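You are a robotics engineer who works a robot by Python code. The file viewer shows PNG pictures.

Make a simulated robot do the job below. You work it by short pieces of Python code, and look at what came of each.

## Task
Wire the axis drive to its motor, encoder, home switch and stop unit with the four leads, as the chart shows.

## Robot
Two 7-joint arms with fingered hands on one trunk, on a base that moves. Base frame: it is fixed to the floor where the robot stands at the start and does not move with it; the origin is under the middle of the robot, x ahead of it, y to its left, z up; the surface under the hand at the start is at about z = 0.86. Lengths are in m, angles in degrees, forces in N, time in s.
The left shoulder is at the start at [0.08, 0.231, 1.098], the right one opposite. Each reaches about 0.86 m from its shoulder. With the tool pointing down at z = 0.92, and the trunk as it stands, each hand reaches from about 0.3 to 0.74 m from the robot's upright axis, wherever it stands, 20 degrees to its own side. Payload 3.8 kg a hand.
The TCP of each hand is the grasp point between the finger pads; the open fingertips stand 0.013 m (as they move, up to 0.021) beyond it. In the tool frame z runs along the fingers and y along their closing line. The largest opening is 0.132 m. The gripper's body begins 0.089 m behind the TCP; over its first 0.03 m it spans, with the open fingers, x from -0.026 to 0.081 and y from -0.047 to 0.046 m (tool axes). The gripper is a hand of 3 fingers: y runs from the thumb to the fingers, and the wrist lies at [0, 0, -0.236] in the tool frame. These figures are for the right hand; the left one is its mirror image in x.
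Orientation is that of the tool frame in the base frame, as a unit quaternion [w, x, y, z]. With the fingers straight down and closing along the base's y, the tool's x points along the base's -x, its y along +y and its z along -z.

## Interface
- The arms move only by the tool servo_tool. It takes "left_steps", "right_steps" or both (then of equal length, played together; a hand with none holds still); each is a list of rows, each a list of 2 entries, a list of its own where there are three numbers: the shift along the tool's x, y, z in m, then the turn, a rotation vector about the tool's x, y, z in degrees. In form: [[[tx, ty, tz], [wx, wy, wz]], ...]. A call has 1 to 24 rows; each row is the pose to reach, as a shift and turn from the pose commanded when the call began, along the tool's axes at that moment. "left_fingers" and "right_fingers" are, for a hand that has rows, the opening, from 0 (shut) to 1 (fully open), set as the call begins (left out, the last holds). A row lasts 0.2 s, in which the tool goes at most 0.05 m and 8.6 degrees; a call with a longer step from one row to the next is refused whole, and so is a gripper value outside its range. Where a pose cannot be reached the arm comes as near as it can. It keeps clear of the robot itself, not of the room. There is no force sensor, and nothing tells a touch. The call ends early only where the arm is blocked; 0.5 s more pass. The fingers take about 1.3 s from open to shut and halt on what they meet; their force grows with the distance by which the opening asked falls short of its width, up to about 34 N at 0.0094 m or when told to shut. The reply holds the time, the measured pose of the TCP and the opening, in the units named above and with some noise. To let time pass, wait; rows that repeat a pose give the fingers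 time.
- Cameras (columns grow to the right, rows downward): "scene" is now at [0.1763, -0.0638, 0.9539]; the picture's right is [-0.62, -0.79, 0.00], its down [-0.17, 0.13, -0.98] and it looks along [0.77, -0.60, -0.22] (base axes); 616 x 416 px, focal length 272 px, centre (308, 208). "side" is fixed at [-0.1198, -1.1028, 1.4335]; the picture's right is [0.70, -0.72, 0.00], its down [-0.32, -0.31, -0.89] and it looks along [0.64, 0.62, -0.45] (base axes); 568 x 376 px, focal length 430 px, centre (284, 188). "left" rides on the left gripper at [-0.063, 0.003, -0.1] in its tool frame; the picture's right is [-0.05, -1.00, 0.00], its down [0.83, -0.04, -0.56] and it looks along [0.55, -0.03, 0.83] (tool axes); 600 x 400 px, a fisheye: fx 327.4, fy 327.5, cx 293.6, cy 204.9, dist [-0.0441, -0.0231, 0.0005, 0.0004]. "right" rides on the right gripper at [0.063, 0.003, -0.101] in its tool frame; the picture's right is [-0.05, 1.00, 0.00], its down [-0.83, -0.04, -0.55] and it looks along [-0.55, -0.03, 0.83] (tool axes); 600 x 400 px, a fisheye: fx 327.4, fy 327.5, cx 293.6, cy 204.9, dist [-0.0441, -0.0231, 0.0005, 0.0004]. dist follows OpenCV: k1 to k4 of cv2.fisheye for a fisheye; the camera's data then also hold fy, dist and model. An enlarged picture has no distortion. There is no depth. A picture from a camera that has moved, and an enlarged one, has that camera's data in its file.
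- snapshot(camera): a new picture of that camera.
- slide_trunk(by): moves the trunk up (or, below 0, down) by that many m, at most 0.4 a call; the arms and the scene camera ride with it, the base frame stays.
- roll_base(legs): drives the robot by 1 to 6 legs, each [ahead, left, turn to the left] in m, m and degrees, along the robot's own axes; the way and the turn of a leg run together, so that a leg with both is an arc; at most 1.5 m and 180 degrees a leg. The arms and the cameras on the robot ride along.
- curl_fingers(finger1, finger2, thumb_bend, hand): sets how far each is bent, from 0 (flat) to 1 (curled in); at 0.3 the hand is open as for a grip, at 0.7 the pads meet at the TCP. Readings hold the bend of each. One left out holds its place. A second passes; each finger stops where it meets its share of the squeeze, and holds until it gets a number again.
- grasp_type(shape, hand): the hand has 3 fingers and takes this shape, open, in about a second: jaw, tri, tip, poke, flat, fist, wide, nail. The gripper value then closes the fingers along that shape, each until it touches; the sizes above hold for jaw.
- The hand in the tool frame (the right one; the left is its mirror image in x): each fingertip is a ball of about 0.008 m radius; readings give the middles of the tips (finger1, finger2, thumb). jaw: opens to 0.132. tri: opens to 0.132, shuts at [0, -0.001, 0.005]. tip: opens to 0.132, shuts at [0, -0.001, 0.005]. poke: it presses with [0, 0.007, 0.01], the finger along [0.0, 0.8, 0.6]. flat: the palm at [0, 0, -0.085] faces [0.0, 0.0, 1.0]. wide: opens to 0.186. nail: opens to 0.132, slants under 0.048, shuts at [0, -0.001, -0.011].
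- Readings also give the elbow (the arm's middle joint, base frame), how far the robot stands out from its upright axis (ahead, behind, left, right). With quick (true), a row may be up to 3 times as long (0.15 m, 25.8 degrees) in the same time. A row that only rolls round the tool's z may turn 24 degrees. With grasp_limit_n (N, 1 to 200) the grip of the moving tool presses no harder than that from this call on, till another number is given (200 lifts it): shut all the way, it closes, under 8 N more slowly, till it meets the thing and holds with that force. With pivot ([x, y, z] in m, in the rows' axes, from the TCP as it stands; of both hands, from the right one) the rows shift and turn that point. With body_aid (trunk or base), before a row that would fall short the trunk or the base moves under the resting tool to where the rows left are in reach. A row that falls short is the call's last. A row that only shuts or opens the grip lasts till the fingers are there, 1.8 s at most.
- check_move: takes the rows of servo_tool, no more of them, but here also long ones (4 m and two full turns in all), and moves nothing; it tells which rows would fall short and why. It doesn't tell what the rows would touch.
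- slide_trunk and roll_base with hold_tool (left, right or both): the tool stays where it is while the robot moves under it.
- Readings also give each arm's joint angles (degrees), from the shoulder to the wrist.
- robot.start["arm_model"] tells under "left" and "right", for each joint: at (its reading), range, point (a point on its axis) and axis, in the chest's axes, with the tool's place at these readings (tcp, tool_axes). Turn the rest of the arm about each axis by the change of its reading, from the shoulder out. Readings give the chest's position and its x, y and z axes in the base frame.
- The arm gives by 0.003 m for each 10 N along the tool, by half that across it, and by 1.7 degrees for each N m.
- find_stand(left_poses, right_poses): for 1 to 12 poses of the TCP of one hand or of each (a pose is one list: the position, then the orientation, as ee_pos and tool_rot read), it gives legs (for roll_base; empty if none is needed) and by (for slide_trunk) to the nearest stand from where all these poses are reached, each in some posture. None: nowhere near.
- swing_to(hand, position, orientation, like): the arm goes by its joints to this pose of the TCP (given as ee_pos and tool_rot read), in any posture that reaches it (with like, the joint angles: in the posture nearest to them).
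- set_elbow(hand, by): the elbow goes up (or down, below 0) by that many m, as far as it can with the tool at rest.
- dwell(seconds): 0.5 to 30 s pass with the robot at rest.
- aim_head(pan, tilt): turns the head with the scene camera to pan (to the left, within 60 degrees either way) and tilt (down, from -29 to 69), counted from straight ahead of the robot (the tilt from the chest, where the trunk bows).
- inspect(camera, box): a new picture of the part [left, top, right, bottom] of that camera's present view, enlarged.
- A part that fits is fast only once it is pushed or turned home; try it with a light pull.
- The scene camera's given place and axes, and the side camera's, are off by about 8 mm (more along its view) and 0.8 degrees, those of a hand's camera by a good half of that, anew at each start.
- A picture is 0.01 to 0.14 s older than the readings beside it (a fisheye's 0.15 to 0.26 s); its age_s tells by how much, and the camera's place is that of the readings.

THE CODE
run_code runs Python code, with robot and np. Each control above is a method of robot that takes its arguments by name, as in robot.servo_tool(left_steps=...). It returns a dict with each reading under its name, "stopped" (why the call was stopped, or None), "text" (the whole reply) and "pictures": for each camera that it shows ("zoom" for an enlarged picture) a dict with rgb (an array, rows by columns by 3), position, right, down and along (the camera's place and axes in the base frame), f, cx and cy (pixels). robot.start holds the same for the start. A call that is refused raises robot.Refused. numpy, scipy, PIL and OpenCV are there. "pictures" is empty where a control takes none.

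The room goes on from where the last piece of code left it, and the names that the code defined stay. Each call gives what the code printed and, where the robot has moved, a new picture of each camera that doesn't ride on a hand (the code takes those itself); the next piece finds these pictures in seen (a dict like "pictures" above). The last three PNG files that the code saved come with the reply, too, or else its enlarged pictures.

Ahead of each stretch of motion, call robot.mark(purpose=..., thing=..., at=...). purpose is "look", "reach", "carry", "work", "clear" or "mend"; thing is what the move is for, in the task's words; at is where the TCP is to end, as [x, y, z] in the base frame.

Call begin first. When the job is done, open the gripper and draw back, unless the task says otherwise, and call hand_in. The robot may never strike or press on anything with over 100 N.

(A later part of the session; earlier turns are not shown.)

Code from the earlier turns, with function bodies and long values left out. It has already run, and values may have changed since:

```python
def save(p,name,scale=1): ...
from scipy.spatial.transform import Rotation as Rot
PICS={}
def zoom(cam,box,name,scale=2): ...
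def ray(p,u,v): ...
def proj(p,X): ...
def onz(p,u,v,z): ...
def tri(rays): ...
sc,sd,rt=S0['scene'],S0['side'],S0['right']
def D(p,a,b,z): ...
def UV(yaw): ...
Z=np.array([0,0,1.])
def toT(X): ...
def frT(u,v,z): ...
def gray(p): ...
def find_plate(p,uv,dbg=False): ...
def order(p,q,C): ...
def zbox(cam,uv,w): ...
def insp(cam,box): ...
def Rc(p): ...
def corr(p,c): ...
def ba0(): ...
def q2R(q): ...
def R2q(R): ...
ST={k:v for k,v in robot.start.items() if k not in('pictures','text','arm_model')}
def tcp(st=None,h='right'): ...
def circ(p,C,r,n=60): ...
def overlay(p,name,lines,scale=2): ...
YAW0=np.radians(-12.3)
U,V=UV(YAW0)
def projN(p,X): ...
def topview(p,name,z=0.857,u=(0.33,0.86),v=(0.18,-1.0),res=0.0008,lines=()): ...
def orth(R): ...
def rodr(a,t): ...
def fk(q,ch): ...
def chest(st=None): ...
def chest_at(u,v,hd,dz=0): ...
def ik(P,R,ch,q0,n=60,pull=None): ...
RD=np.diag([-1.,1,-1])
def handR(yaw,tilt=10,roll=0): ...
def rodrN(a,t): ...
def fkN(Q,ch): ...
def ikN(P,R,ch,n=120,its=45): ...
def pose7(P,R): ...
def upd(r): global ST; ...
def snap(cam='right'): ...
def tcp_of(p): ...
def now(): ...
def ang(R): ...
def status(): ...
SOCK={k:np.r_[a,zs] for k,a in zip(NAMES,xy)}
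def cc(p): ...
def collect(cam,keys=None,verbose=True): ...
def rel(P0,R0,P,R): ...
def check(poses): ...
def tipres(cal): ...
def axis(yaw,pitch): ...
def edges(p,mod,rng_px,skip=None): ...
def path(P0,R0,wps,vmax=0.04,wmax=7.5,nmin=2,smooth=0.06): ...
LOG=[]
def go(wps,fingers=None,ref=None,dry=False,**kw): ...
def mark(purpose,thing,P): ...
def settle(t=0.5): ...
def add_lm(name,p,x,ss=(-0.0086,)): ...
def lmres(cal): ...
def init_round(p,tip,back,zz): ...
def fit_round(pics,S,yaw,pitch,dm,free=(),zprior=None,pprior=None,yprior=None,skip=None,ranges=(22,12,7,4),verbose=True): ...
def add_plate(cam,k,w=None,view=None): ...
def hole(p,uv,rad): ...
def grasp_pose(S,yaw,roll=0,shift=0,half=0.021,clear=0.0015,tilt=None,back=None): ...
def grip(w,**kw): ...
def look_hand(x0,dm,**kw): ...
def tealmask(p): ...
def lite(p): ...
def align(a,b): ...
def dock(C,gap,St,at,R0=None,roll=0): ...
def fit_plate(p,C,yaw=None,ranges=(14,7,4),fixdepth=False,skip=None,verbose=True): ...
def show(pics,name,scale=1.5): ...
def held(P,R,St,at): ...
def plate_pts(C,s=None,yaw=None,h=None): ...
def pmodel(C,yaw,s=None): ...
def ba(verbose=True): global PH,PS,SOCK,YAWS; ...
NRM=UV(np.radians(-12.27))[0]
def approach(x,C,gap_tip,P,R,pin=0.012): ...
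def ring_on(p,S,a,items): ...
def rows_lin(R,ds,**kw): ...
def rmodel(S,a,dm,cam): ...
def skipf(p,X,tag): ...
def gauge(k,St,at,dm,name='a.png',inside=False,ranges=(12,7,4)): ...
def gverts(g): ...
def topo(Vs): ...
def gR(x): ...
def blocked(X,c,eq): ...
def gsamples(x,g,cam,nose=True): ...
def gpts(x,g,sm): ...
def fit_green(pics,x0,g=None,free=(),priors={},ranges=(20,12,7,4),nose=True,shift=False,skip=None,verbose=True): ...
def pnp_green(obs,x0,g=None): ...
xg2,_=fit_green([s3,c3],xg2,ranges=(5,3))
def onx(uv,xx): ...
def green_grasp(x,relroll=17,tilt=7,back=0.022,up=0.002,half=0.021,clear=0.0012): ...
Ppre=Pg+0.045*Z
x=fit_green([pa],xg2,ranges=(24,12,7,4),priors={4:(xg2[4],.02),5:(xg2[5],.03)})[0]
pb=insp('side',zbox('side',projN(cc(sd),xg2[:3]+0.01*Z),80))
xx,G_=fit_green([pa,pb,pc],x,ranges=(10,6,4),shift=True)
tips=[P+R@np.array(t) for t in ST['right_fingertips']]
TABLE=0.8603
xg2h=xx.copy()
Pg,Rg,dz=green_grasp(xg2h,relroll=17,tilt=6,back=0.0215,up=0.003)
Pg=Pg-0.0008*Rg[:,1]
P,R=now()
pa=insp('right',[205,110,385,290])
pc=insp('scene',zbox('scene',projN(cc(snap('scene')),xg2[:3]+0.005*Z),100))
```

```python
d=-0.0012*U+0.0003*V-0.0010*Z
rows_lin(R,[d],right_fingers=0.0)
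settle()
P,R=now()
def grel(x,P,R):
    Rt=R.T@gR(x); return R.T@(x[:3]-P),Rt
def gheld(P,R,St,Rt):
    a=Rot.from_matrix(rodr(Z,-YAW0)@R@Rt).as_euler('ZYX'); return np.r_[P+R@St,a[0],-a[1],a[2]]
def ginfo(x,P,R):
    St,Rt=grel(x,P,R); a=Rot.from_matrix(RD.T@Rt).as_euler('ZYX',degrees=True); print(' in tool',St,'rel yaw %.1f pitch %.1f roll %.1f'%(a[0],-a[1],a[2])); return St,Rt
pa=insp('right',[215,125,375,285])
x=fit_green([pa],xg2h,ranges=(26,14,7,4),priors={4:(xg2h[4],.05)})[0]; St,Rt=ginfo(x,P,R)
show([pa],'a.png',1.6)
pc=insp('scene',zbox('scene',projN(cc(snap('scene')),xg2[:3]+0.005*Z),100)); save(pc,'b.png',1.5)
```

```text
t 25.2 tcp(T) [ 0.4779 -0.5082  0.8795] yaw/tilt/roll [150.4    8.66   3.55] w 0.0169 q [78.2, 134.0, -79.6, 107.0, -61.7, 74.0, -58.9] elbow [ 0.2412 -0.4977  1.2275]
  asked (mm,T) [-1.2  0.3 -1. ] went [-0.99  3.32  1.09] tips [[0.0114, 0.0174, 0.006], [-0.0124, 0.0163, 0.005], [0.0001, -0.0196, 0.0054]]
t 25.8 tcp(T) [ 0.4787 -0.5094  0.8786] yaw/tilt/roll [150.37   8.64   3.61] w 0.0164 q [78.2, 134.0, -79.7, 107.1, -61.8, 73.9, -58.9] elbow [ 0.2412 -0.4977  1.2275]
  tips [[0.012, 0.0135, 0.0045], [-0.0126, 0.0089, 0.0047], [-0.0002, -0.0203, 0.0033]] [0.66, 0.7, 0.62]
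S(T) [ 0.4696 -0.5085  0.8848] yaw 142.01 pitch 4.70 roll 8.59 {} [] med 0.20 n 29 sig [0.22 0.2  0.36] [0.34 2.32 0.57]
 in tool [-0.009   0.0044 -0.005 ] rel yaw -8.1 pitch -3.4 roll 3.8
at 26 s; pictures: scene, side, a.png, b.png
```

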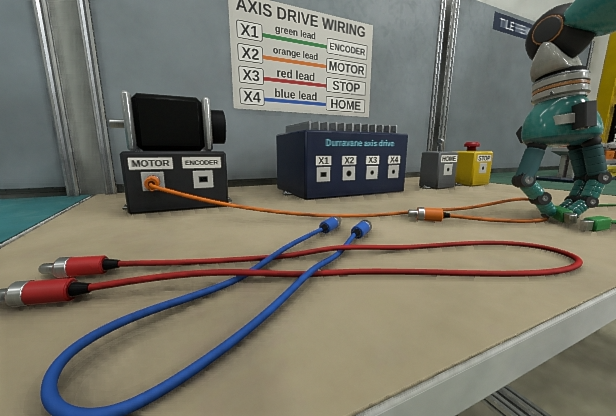

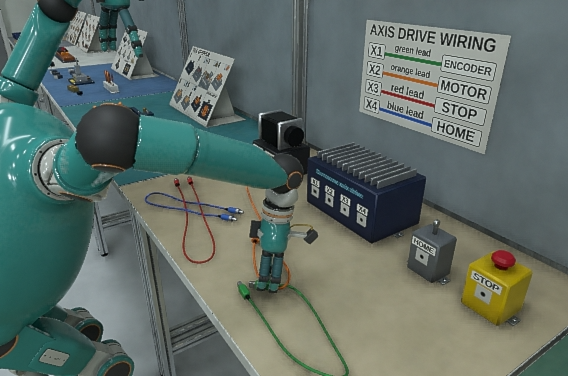

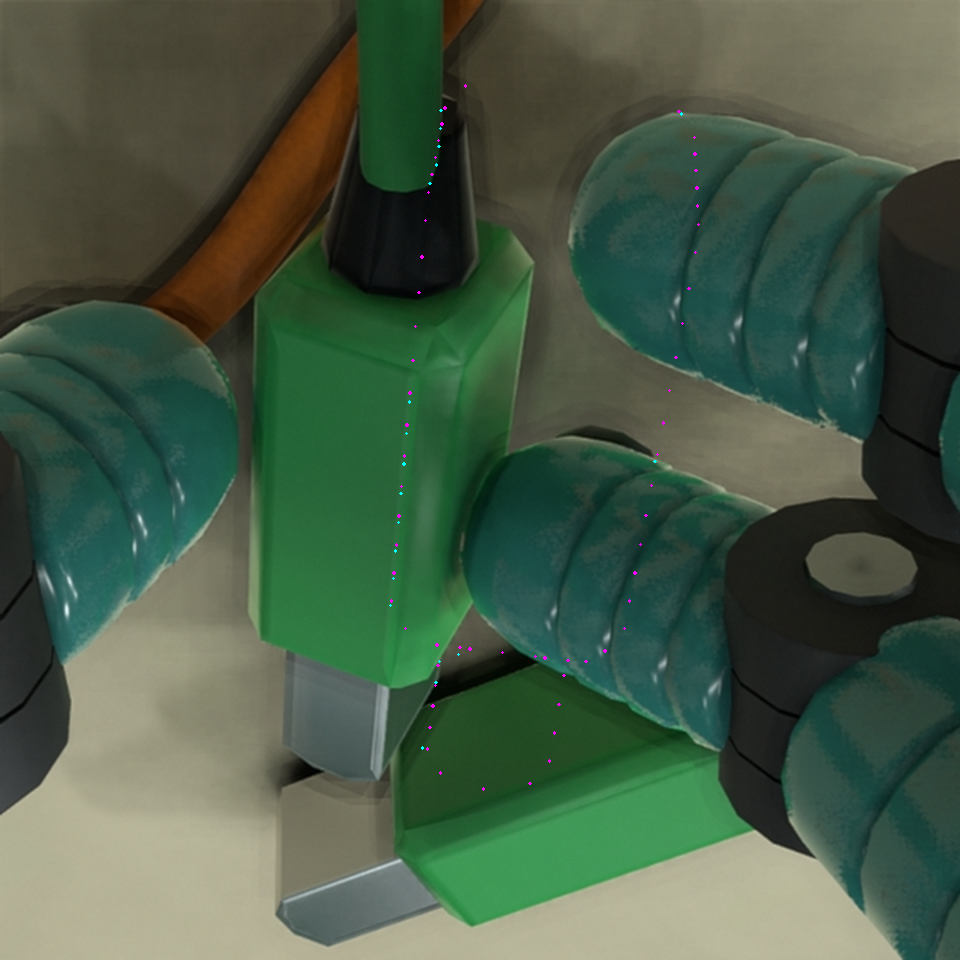

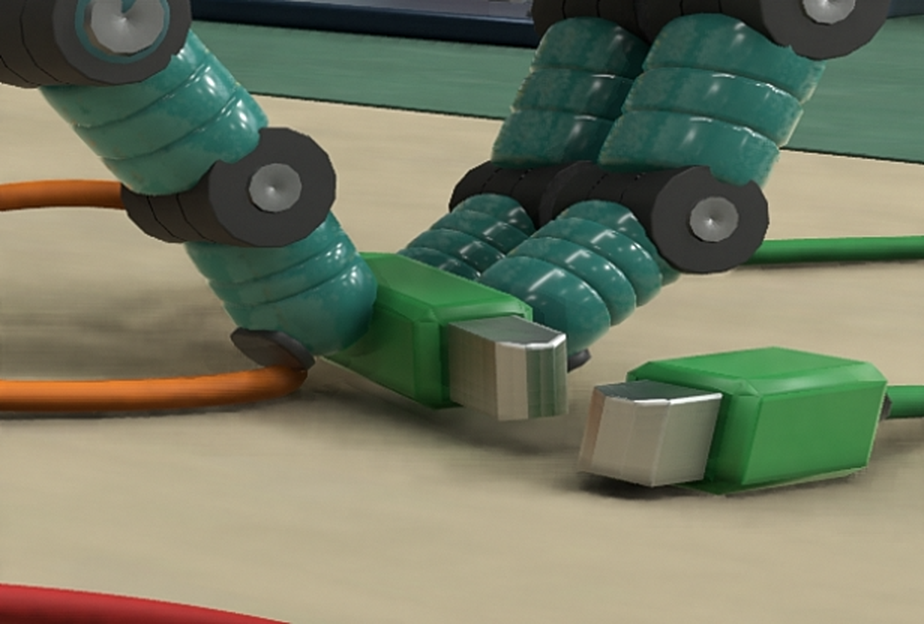

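```python
settle(0.7)
P,R=now()
pa=insp('right',[205,120,375,290]); save(pa,'a.png',1.6)
pc=insp('scene',zbox('scene',projN(cc(snap('scene')),xg2[:3]+0.005*Z),100)); save(pc,'b.png',1.5)
pb=insp('side',zbox('side',projN(cc(sd),xg2[:3]+0.01*Z),80)); save(pb,'c.png',1.5)
```

```text
t 26.9 tcp(T) [ 0.4777 -0.5103  0.8769] yaw/tilt/roll [150.49   8.82   3.88] w 0.0165 q [78.0, 133.9, -79.8, 107.2, -62.1, 73.9, -58.7] elbow [ 0.2423 -0.5003  1.2259]
  tips [[0.012, 0.0109, 0.0045], [-0.0121, 0.0074, 0.0046], [-0.0002, -0.0153, 0.0009]] [0.69, 0.71, 0.63]
at 27 s; pictures: scene, side, a.png, b.png, c.png
```

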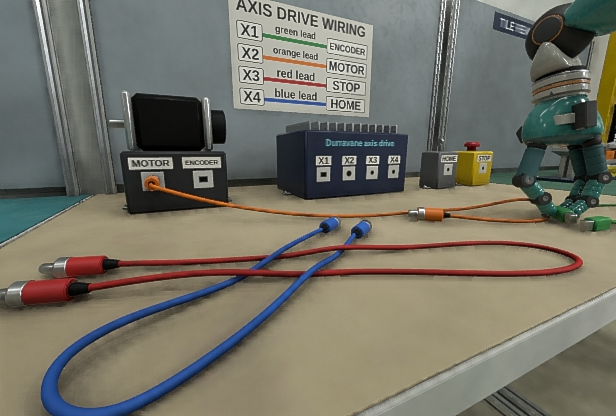

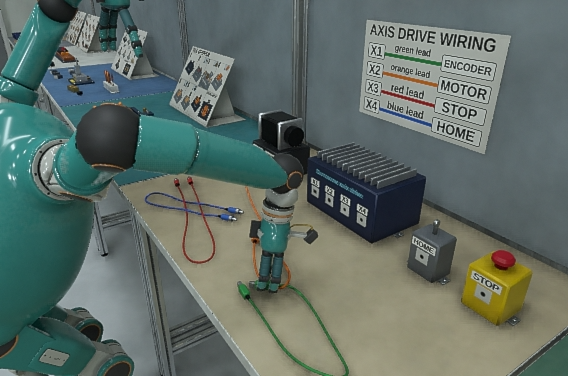

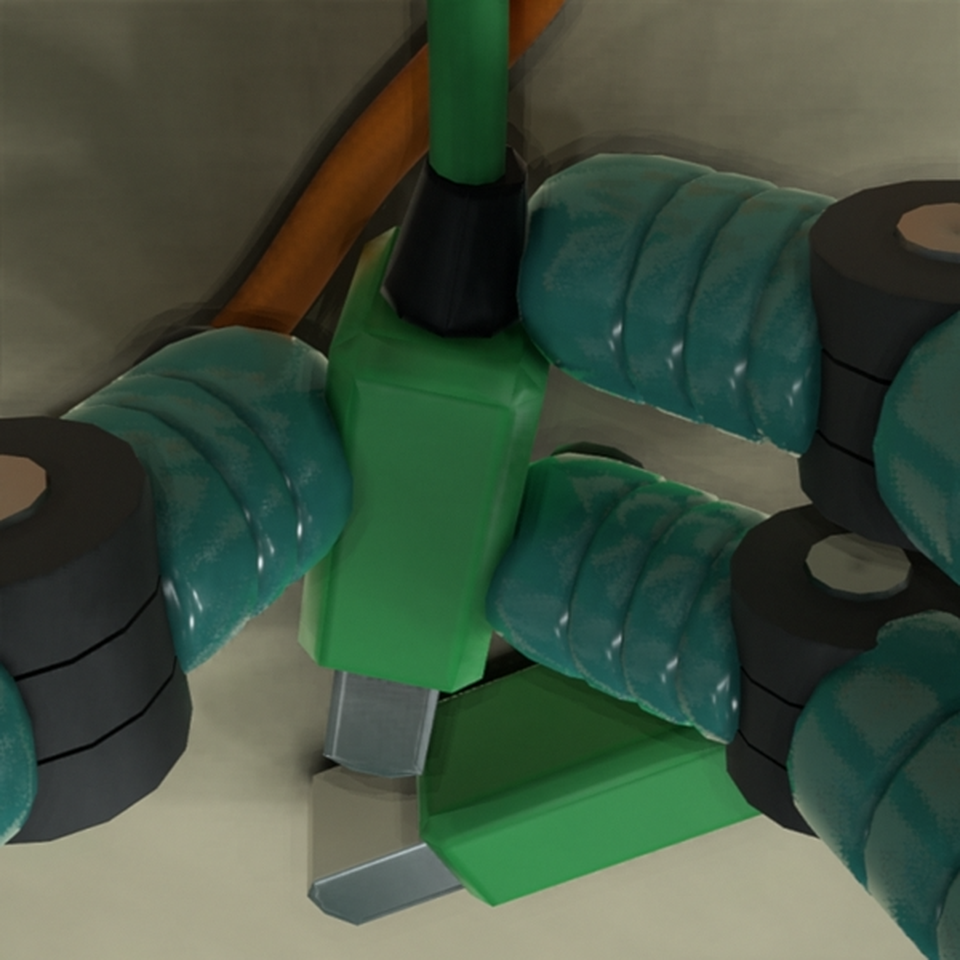

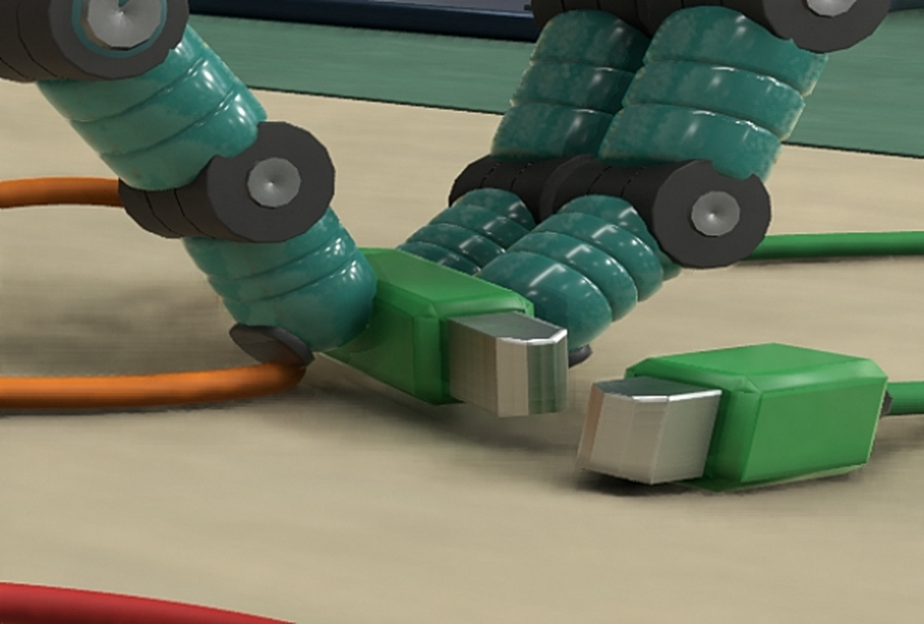

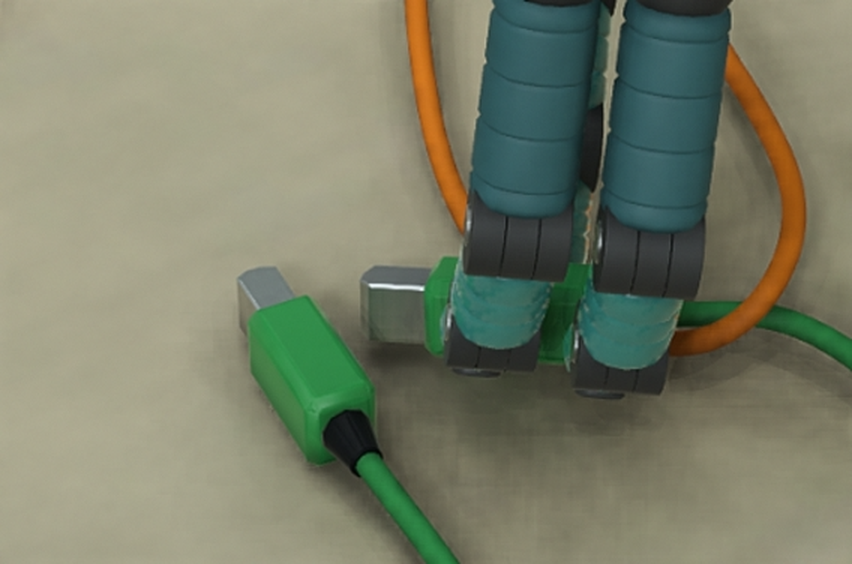

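```python
u2=lambda a,b:(a/1.6,b/1.6)
x=pnp_green([(pa,(.0099,.0039,.006),u2(422,768)),(pa,(.0099,-.0039,.006),u2(326,757)),(pa,(-.002,.005,.008),u2(452,686)),(pa,(-.002,-.005,.008),u2(318,664)),(pa,(-.030,.005,.008),u2(508,412)),(pa,(-.030,-.005,.008),u2(362,388)),(pa,(-.032,0,0),u2(453,288))],np.r_[xg2h[:3],np.radians(140),0,0])
x=fit_green([pa],x,ranges=(10,7,4))[0]; St,Rt=ginfo(x,P,R)
x=fit_green([pa,pc,pb],x,ranges=(14,8,5,4),shift=True)[0]; St,Rt=ginfo(x,P,R)
show([pa],'a.png',1.6); show([pc,pb],'b.png',1.5)
```

```text
pnp [ 0.4616 -0.4933  0.8715] [138.9036  -1.4024   8.2042] [-0.4 -1.6 -0.9 -4.1  0.7  3.   1.2  3.7  3.2 -2.4 -2.7 -3.5 -1.1  4.8 -0.1 -0.1  0.5]
S(T) [ 0.4619 -0.4939  0.8722] yaw 139.09 pitch -0.22 roll 11.49 {} [] med 0.23 n 40 sig [0.21 0.24 0.27] [0.13 0.51 0.5 ]
 in tool [-0.0209 -0.0068  0.0075] rel yaw -11.5 pitch -8.1 roll 5.9
S(T) [ 0.462  -0.494   0.8723] yaw 139.28 pitch -1.08 roll 11.57 {} [  7.5 -10.5   0.2   7.2] med 0.41 n 149 sig [0.2  0.23 0.27] [0.11 0.21 0.49]
 in tool [-0.0208 -0.0067  0.0075] rel yaw -11.4 pitch -9.0 roll 6.0
at 27 s; pictures: a.png, b.png
```

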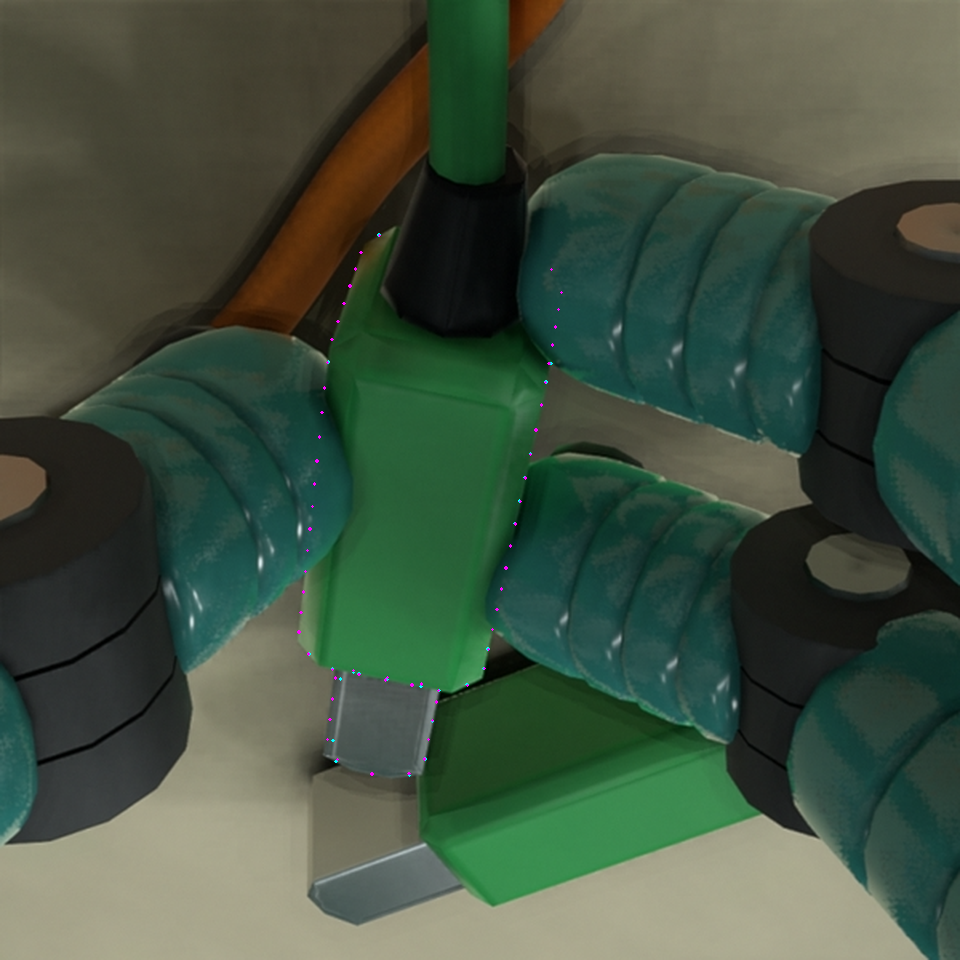

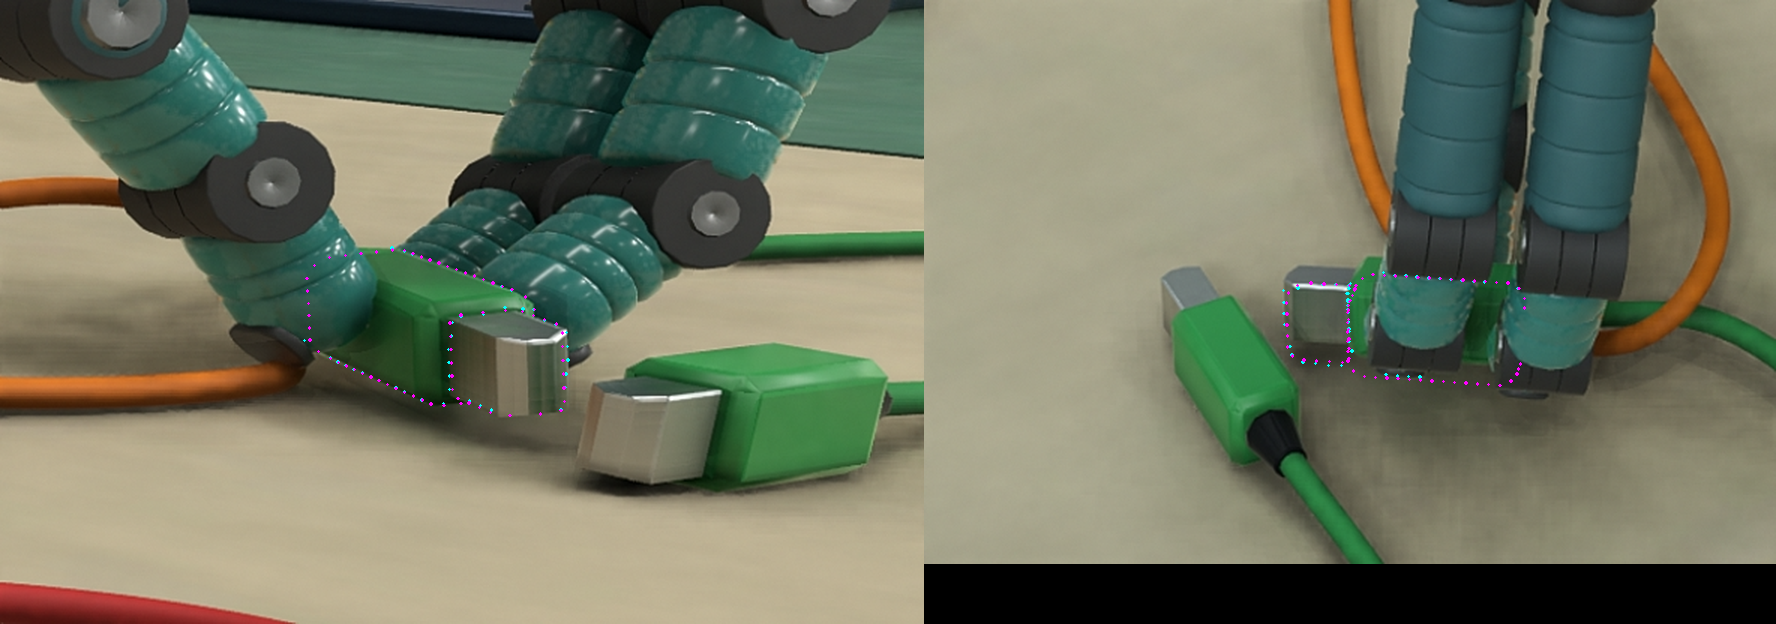

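```python
def gpose(Sw,yaw,pitch,roll,St,Rt):
    Rp=gR(np.r_[0,0,0,np.radians([yaw,pitch,roll])]); R=Rp@Rt.T; return Sw-R@St,R
KN=np.array([0,-0.047,-0.046])
Pq,Rq=gpose(SOCK['X1'],0,0,90,St,Rt); print('knuckle centre over socket axis',(Pq+Rq@KN-SOCK['X1'])[2],ang(Rq))
wps=[(P+0.025*Z+0.004*U,R),gpose(frT(.53,-.44,.935),95,0,15,St,Rt)]
wps2=[gpose(frT(.61,-.37,.94),48,0,25,St,Rt),gpose(frT(.69,-.31,.94),12,0,55,St,Rt),gpose(SOCK['X1']-0.024*NRM+0.008*Z,0,0,88,St,Rt)]
check(wps+wps2)
mark('carry','green lead to X1',wps2[-1][0])
go(wps,vmax=0.03)
save(snap(),'a.png',2)
save(insp('side',[200,200,400,333]),'b.png',2)
```

```text
knuckle centre over socket axis -0.03798552734591343 [55.6193 63.9998 76.3154]
every row is in reach
right fingertips at the last pose, as now bent (base frame): [[0.631, -0.432, 0.93], [0.653, -0.441, 0.931], [0.645, -0.445, 0.907]]
t 29.0 tcp(T) [ 0.5294 -0.4626  0.938 ] yaw/tilt/roll [106.23  10.59   6.91] w 0.0154 q [74.9, 128.3, -63.6, 98.4, -53.0, 86.3, -11.5] elbow [ 0.2742 -0.4977  1.2201]
  off target (mm, T) [-0.69  0.08 -1.34] deg [ 0.04 -0.12 -0.12] tips [[0.0125, 0.0101, 0.003], [-0.0121, 0.0074, 0.0046], [0.0003, -0.0137, 0.0007]]
at 30 s; pictures: scene, side, a.png, b.png
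```

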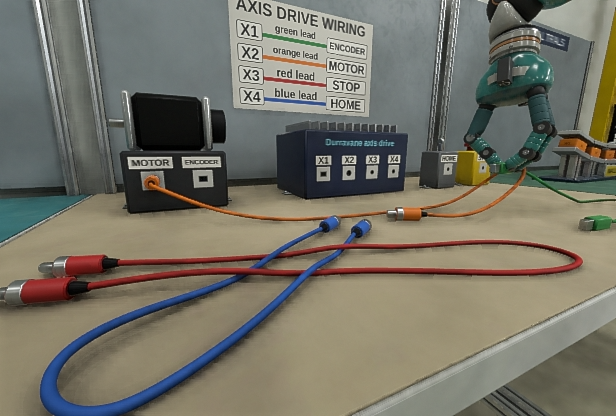

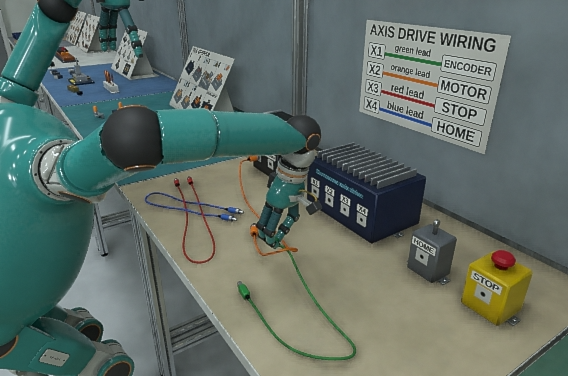

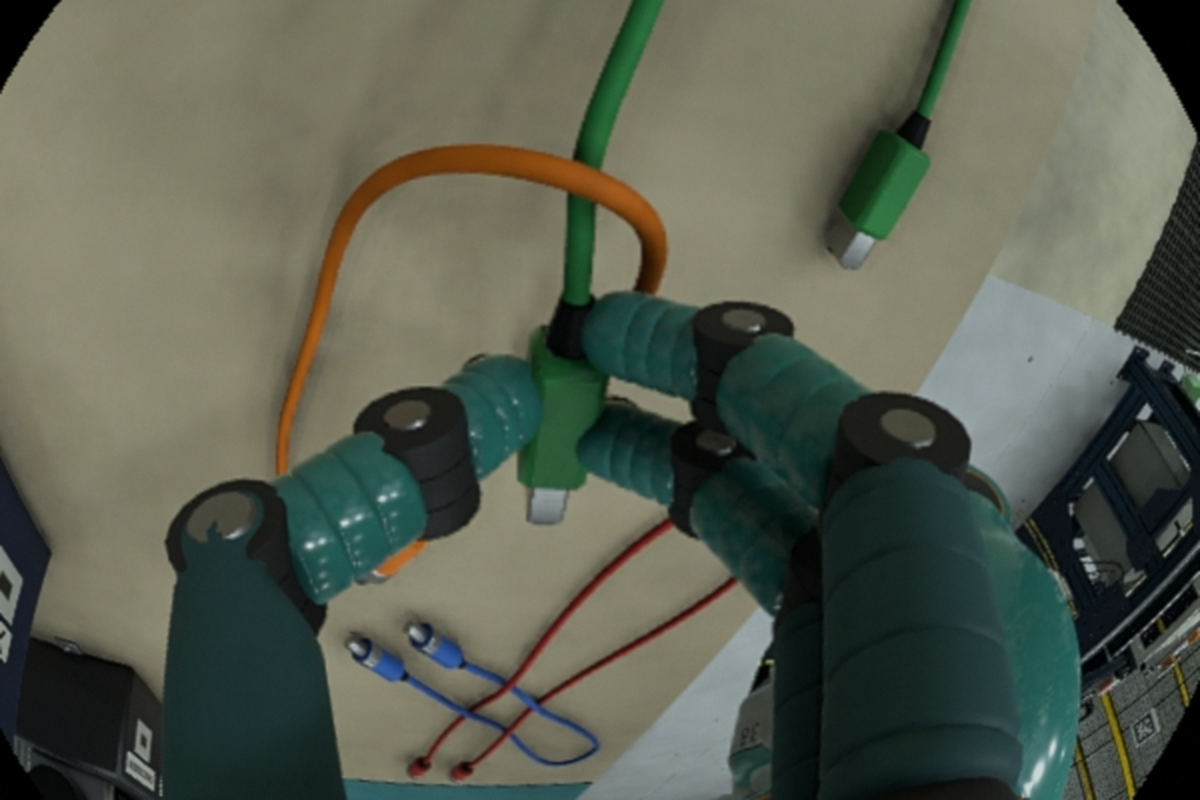

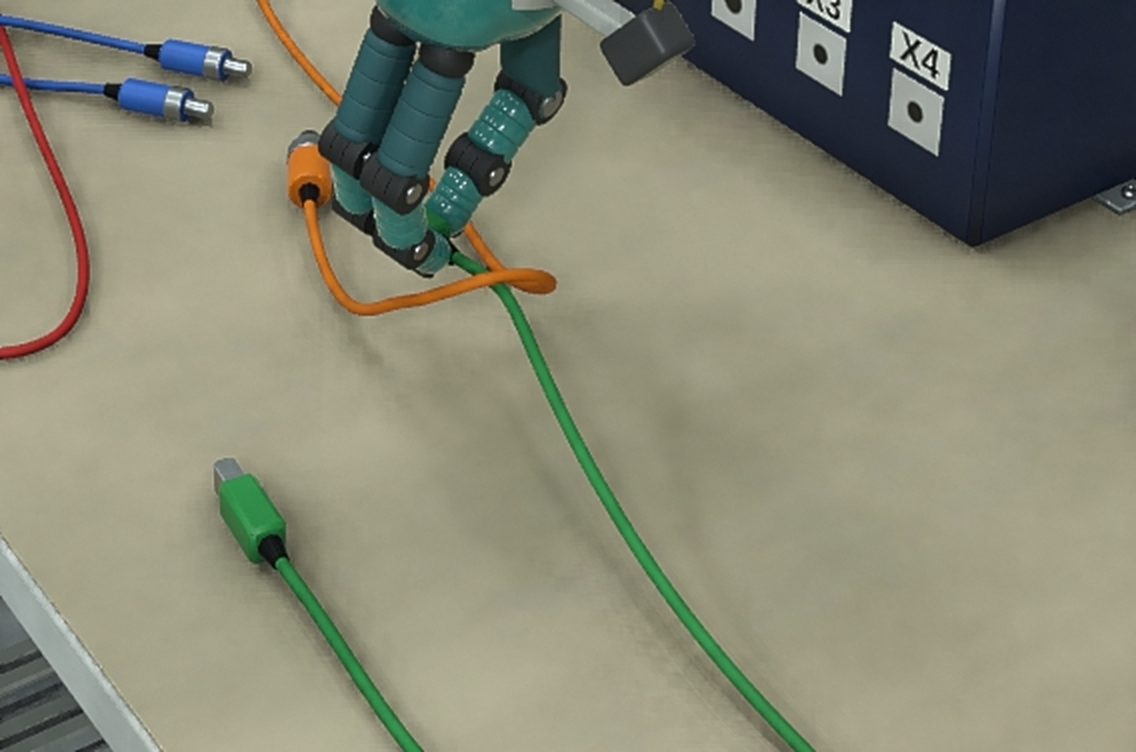

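```python
wps=[gpose(frT(.575,-.40,1.01),62,28,20,St,Rt),gpose(frT(.67,-.32,.985),20,15,50,St,Rt)]
go(wps,dry=True)
go(wps,vmax=0.035)
P,R=now()
pa=insp('right',[205,120,375,290]); x=fit_green([pa],gheld(P,R,St,Rt),ranges=(20,12,7,4))[0]; St2,Rt2=ginfo(x,P,R)
show([pa],'a.png',1.3)
save(insp('side',[200,170,400,376]),'b.png',2)
```

```text
13 every row is in reach
right fingertips at the last pose, as now bent (base frame): [[0.55, -0.453, 0.982], [0.572, -0.451, 0.991], [0.57, -0.469, 0.975]]
t 36.2 tcp(T) [ 0.6492 -0.3287  0.9827] yaw/tilt/roll [45.96 36.86 36.08] w 0.0153 q [72.6, 114.9, -59.4, 83.9, -17.0, 76.1, 49.2] elbow [ 0.3336 -0.501   1.1762]
  off target (mm, T) [ 0.53  0.14 -0.88] deg [ 0.07  0.32 -0.16] tips [[0.0126, 0.0082, 0.0031], [-0.0121, 0.0074, 0.0046], [0.0003, -0.0137, 0.0007]]
S(T) [ 0.6707 -0.3214  0.9855] yaw 16.53 pitch 17.97 roll 35.56 {} [] med 0.21 n 26 sig [1.75 1.25 0.43] [1.   0.58 0.8 ]
 in tool [-0.0212 -0.0068  0.0054] rel yaw -11.3 pitch -4.4 roll -9.5
at 36 s; pictures: scene, side, a.png, b.png
```

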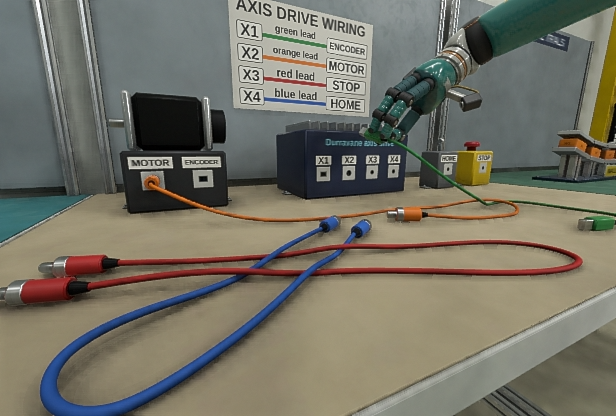

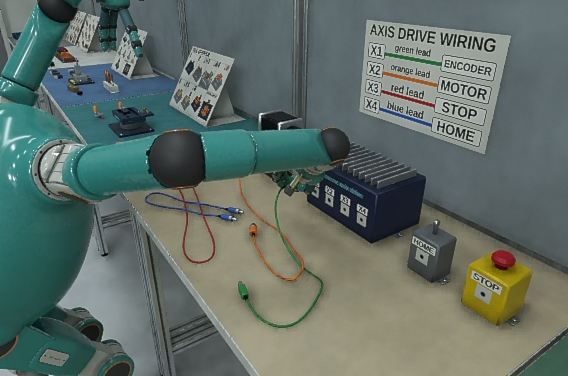

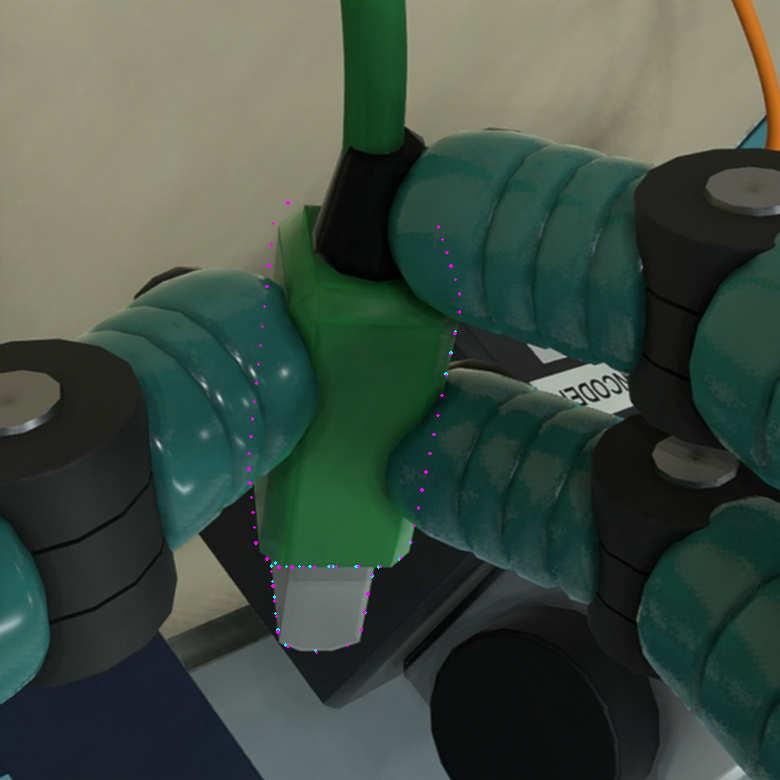

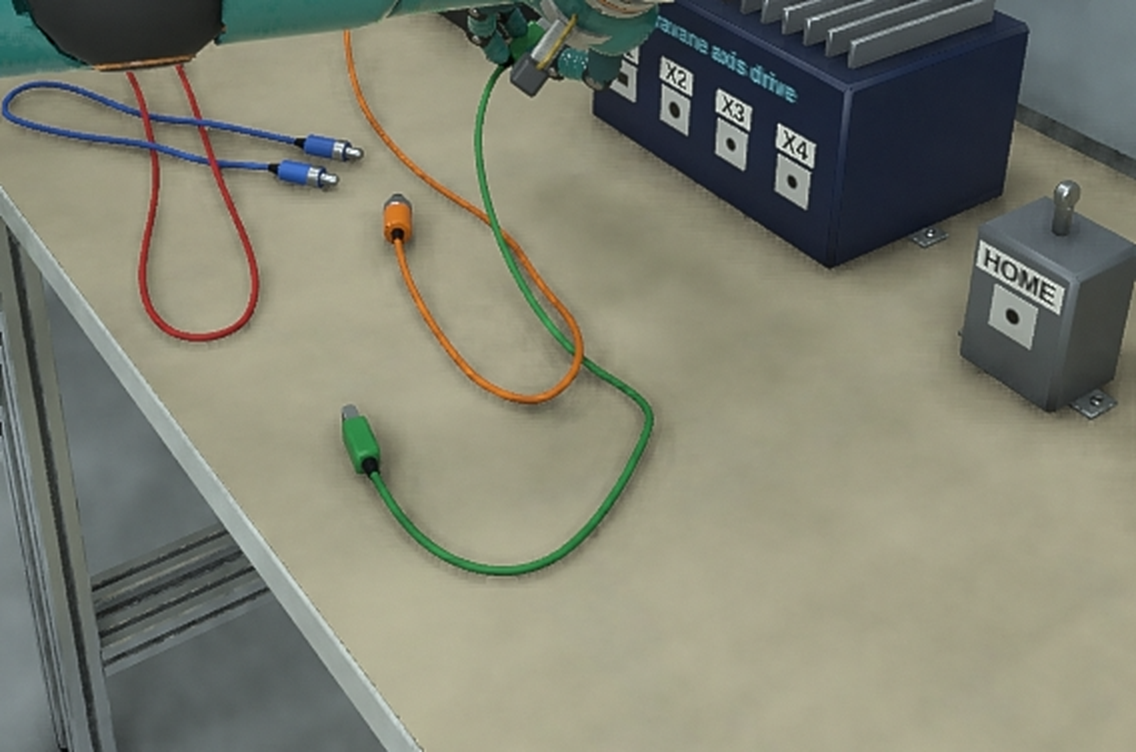

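```python
P,R=now()
pa=insp('right',[205,120,375,290]); u3=lambda a,b:(a/1.3,b/1.3)
x=pnp_green([(pa,(.0099,.0039,.006),u3(360,641)),(pa,(.0099,-.0039,.006),u3(281,641)),(pa,(-.002,.005,.008),u3(392,565)),(pa,(-.002,-.005,.008),u3(281,565)),(pa,(-.030,.005,.008),u3(436,323)),(pa,(-.030,-.005,.008),u3(316,323)),(pa,(-.030,-.007,-.006),u3(281,228)),(pa,(-.032,0,0),u3(365,238))],x)
x=fit_green([pa],x,ranges=(8,6,4))[0]; St2,Rt2=ginfo(x,P,R)
pc=insp('scene',zbox('scene',projN(cc(snap('scene')),x[:3]),70))
xx=fit_green([pa,pc],x,ranges=(12,8,6,4),shift=True)[0]; St2,Rt2=ginfo(xx,P,R)
show([pa,pc],'a.png',1.4)
```

```text
pnp [ 0.6735 -0.3182  0.9848] [16.2033 18.7206 36.2779] [ 0.2 -1.7  0.6 -1.2 -1.5  2.   1.6  1.9  0.6 -0.5 -0.8 -4.  -2.7 -2.5  2.   6.1 -0.   0.   0. ]
S(T) [ 0.6731 -0.3187  0.9848] yaw 15.34 pitch 18.52 roll 35.33 {} [] med 0.19 n 36 sig [0.52 0.36 0.15] [0.49 0.44 0.55]
 in tool [-0.0236 -0.0071  0.0081] rel yaw -11.8 pitch -3.2 roll -10.1
S(T) [ 0.6728 -0.3191  0.985 ] yaw 14.59 pitch 19.28 roll 35.83 {} [  0.  -14.4] med 0.46 n 66 sig [0.46 0.34 0.15] [0.37 0.34 0.55]
 in tool [-0.0233 -0.007   0.0077] rel yaw -11.7 pitch -2.2 roll -9.8
at 36 s; pictures: a.png
```

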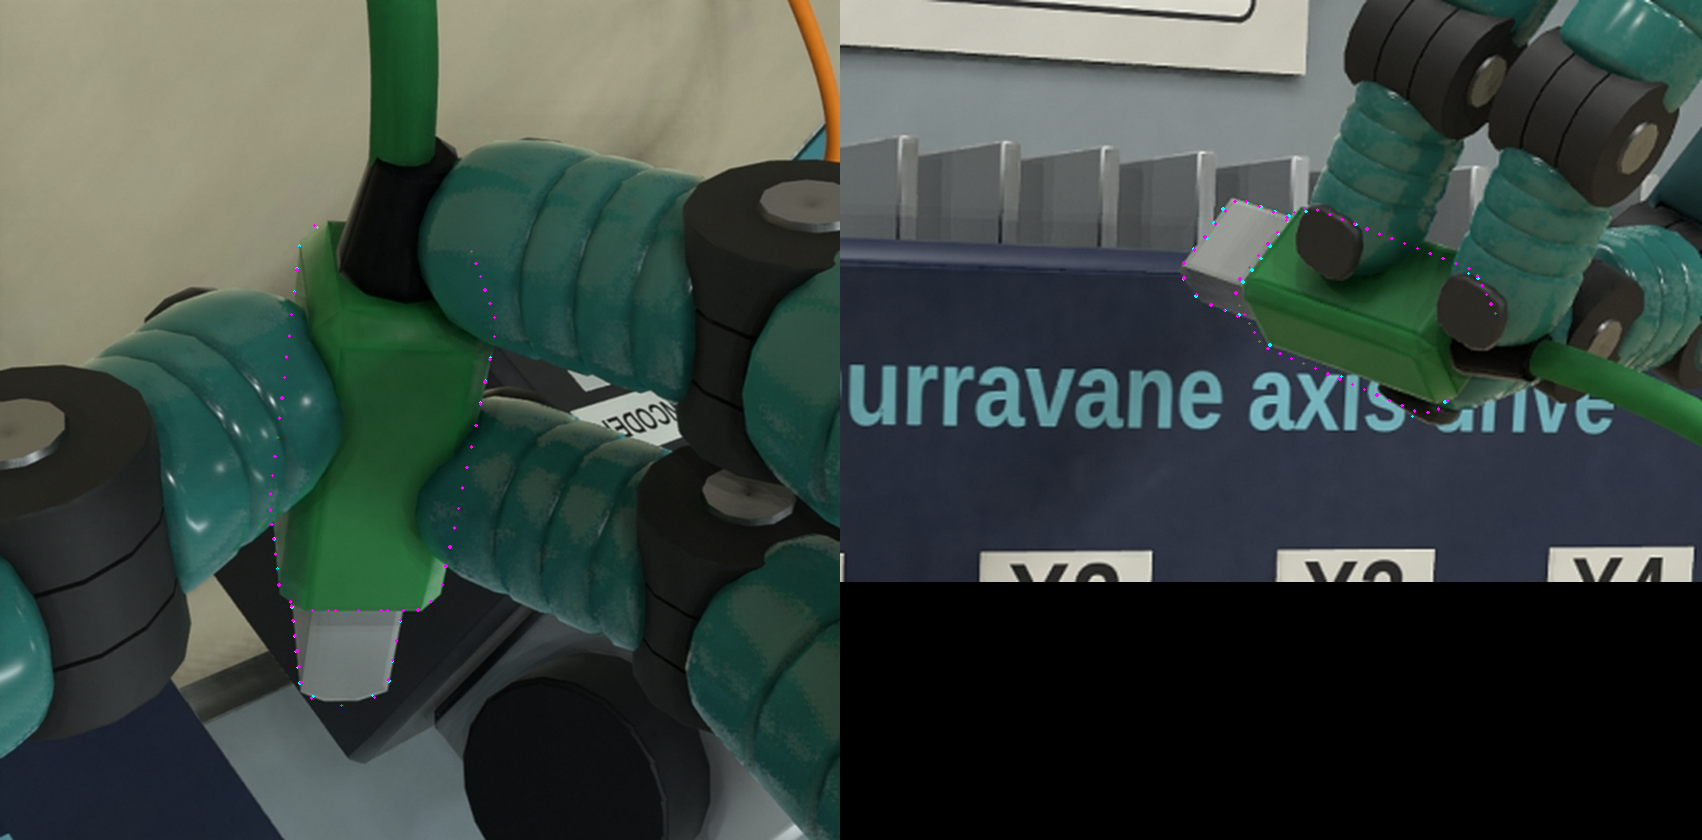

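```python
St,Rt=St2,Rt2
Pd,Rd=gpose(frT(.698,-.275,.8705),26,0,0,St,Rt); print(toT(Pd),ang(Rd),[toT(Pd+Rd@np.array(t)) for t in ST['right_fingertips']])
mark('carry','green plug, set down before X1 to turn it over',Pd)
go([(Pd+0.03*Z-0.004*U,Rd),(Pd,Rd)],vmax=0.025)
grip(0.027/0.132)
P,R=now()
pa=insp('right',[205,120,375,290]); x=fit_green([pa],gheld(P,R,St,Rt),ranges=(24,14,7,4),priors={4:(0,.02),5:(0,.05)})[0]; ginfo(x,P,R)
pc=insp('scene',zbox('scene',projN(cc(snap('scene')),x[:3]),70)); pb=insp('side',zbox('side',projN(cc(sd),x[:3]),80))
show([pa],'a.png',1.5); show([pc,pb],'b.png',1.5)
```

```text
[ 0.6755 -0.2849  0.8775] [37.8483  4.1632  9.1628] [array([ 0.6604, -0.2856,  0.8748]), array([ 0.6805, -0.2711,  0.875 ]), array([ 0.6836, -0.2956,  0.8746])]
t 38.3 tcp(T) [ 0.6761 -0.2856  0.8774] yaw/tilt/roll [37.72  4.12  8.74] w 0.0151 q [84.6, 94.1, -55.7, 94.0, -73.3, 84.7, 87.0] elbow [ 0.4236 -0.4728  1.1147]
  off target (mm, T) [ 0.61 -0.68 -0.1 ] deg [-0.41 -0.14 -0.12] tips [[0.0126, 0.0082, 0.0031], [-0.0121, 0.0074, 0.0046], [0.0003, -0.0129, 0.0009]]
t 39.6 tcp(T) [ 0.6759 -0.2865  0.879 ] yaw/tilt/roll [37.8   4.11  8.66] w 0.0268 q [84.6, 94.2, -55.6, 94.0, -73.2, 84.7, 87.0] elbow [ 0.4232 -0.4712  1.1174]
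  tips [[0.0127, 0.0227, 0.0047], [-0.0116, 0.0221, 0.0048], [-0.0002, -0.0231, 0.004]] [0.62, 0.61, 0.62]
S(T) [ 0.6971 -0.2733  0.8702] yaw 34.36 pitch 1.07 roll -0.04 {} [] med 0.22 n 80 sig [0.27 0.14 0.29] [0.15 0.68 0.36]
 in tool [-0.0241 -0.0039  0.01  ] rel yaw -3.2 pitch -2.5 roll -8.9
at 40 s; pictures: scene, side, a.png, b.png
```

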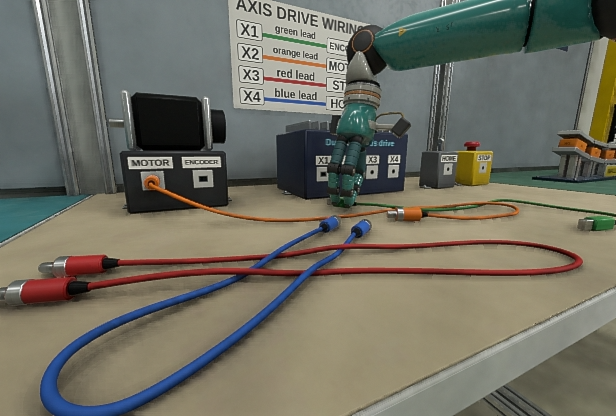

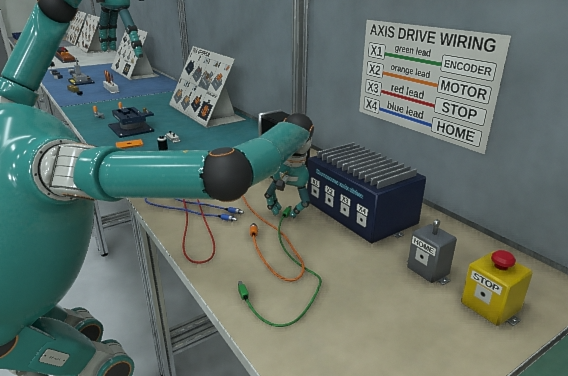

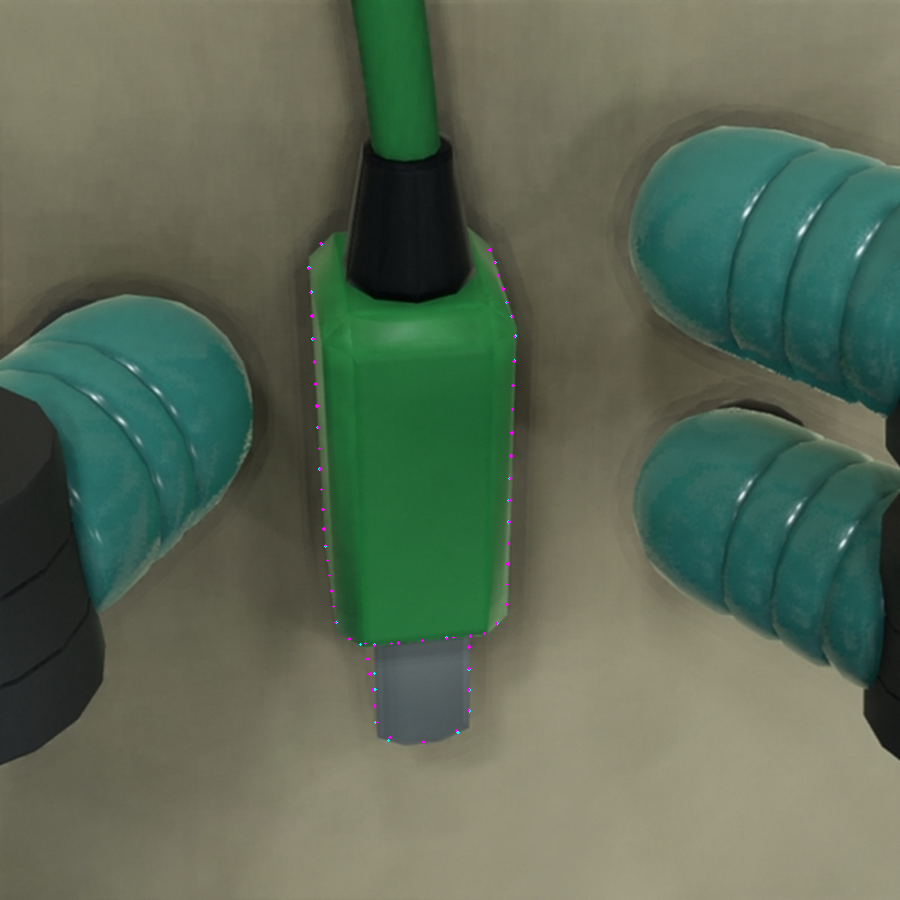

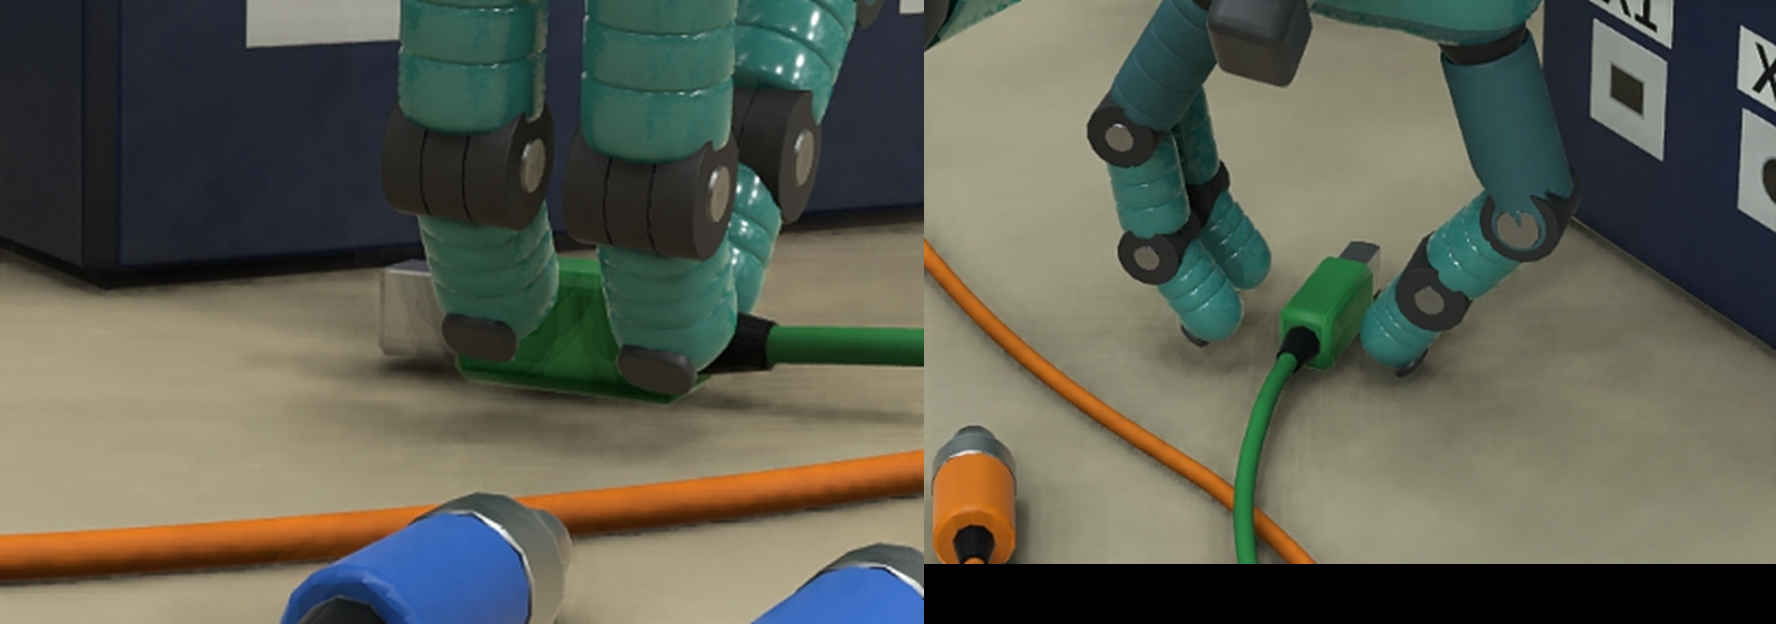

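```python
def swipe(x,tilt=3,first=True):
    a=axis(x[3],0); l=np.cross(Z,a); zt=x[2]-0.008; Rs=handR(np.degrees(x[3]),tilt,0); F=(np.array(ST['right_fingertips'][0])+ST['right_fingertips'][1])/2
    out=[]
    for cx,cz in((-25,11),(-22,10.7),(-19,13),(-15,17),(-10,21),(-4,24),(2,25.5),(7,25.2)):
        M=x[:3]-0.016*a+(-0.007-cx/1000)*l; M[2]=zt+cz/1000; out.append((M-Rs@F,Rs))
    return out
def play(ps,**kw):
    P0,R0=now(); r=upd(robot.servo_tool(right_steps=[rel(P0,R0,P,R) for P,R in ps],**kw)); LOG.append(r['text']); P,R=status(); print('  off',np.round(toT(P-ps[-1][0])*1000,2)); return P,R
xup=x.copy(); sw=swipe(x); print([np.round(toT(p),4) for p,_ in sw])
mark('work','green plug, tip it onto its broad side',sw[-1][0])
P,R=play(path(P,R,[sw[0]],vmax=0.008,wmax=6)+sw[1:])
settle()
pa=insp('right',[225,100,405,280]); pb=insp('side',zbox('side',projN(cc(sd),x[:3]),80))
show([pa],'a.png',1.5); show([pb],'b.png',1.5)
```

```text
[array([ 0.6867, -0.2858,  0.878 ]), array([ 0.6884, -0.2883,  0.8777]), array([ 0.6901, -0.2908,  0.88  ]), array([ 0.6923, -0.2941,  0.884 ]), array([ 0.6951, -0.2982,  0.888 ]), array([ 0.6985, -0.3032,  0.891 ]), array([ 0.7019, -0.3081,  0.8925]), array([ 0.7047, -0.3123,  0.8922])]
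t 41.8 tcp(T) [ 0.7045 -0.3114  0.8922] yaw/tilt/roll [34.67  3.07  0.4 ] w 0.0259 q [88.0, 92.3, -55.8, 91.0, -82.0, 88.5, 89.8] elbow [ 0.4363 -0.4636  1.1177]
  off [-0.19  0.87  0.01]
t 42.3 tcp(T) [ 0.7044 -0.3112  0.8922] yaw/tilt/roll [34.65  3.04  0.36] w 0.0259 q [88.0, 92.3, -55.8, 91.1, -82.0, 88.5, 89.9] elbow [ 0.4363 -0.4636  1.1177]
  tips [[0.0125, 0.0205, 0.0046], [-0.0116, 0.0221, 0.0048], [0.0005, -0.0226, 0.0031]] [0.62, 0.61, 0.63]
at 42 s; pictures: scene, side, a.png, b.png
```

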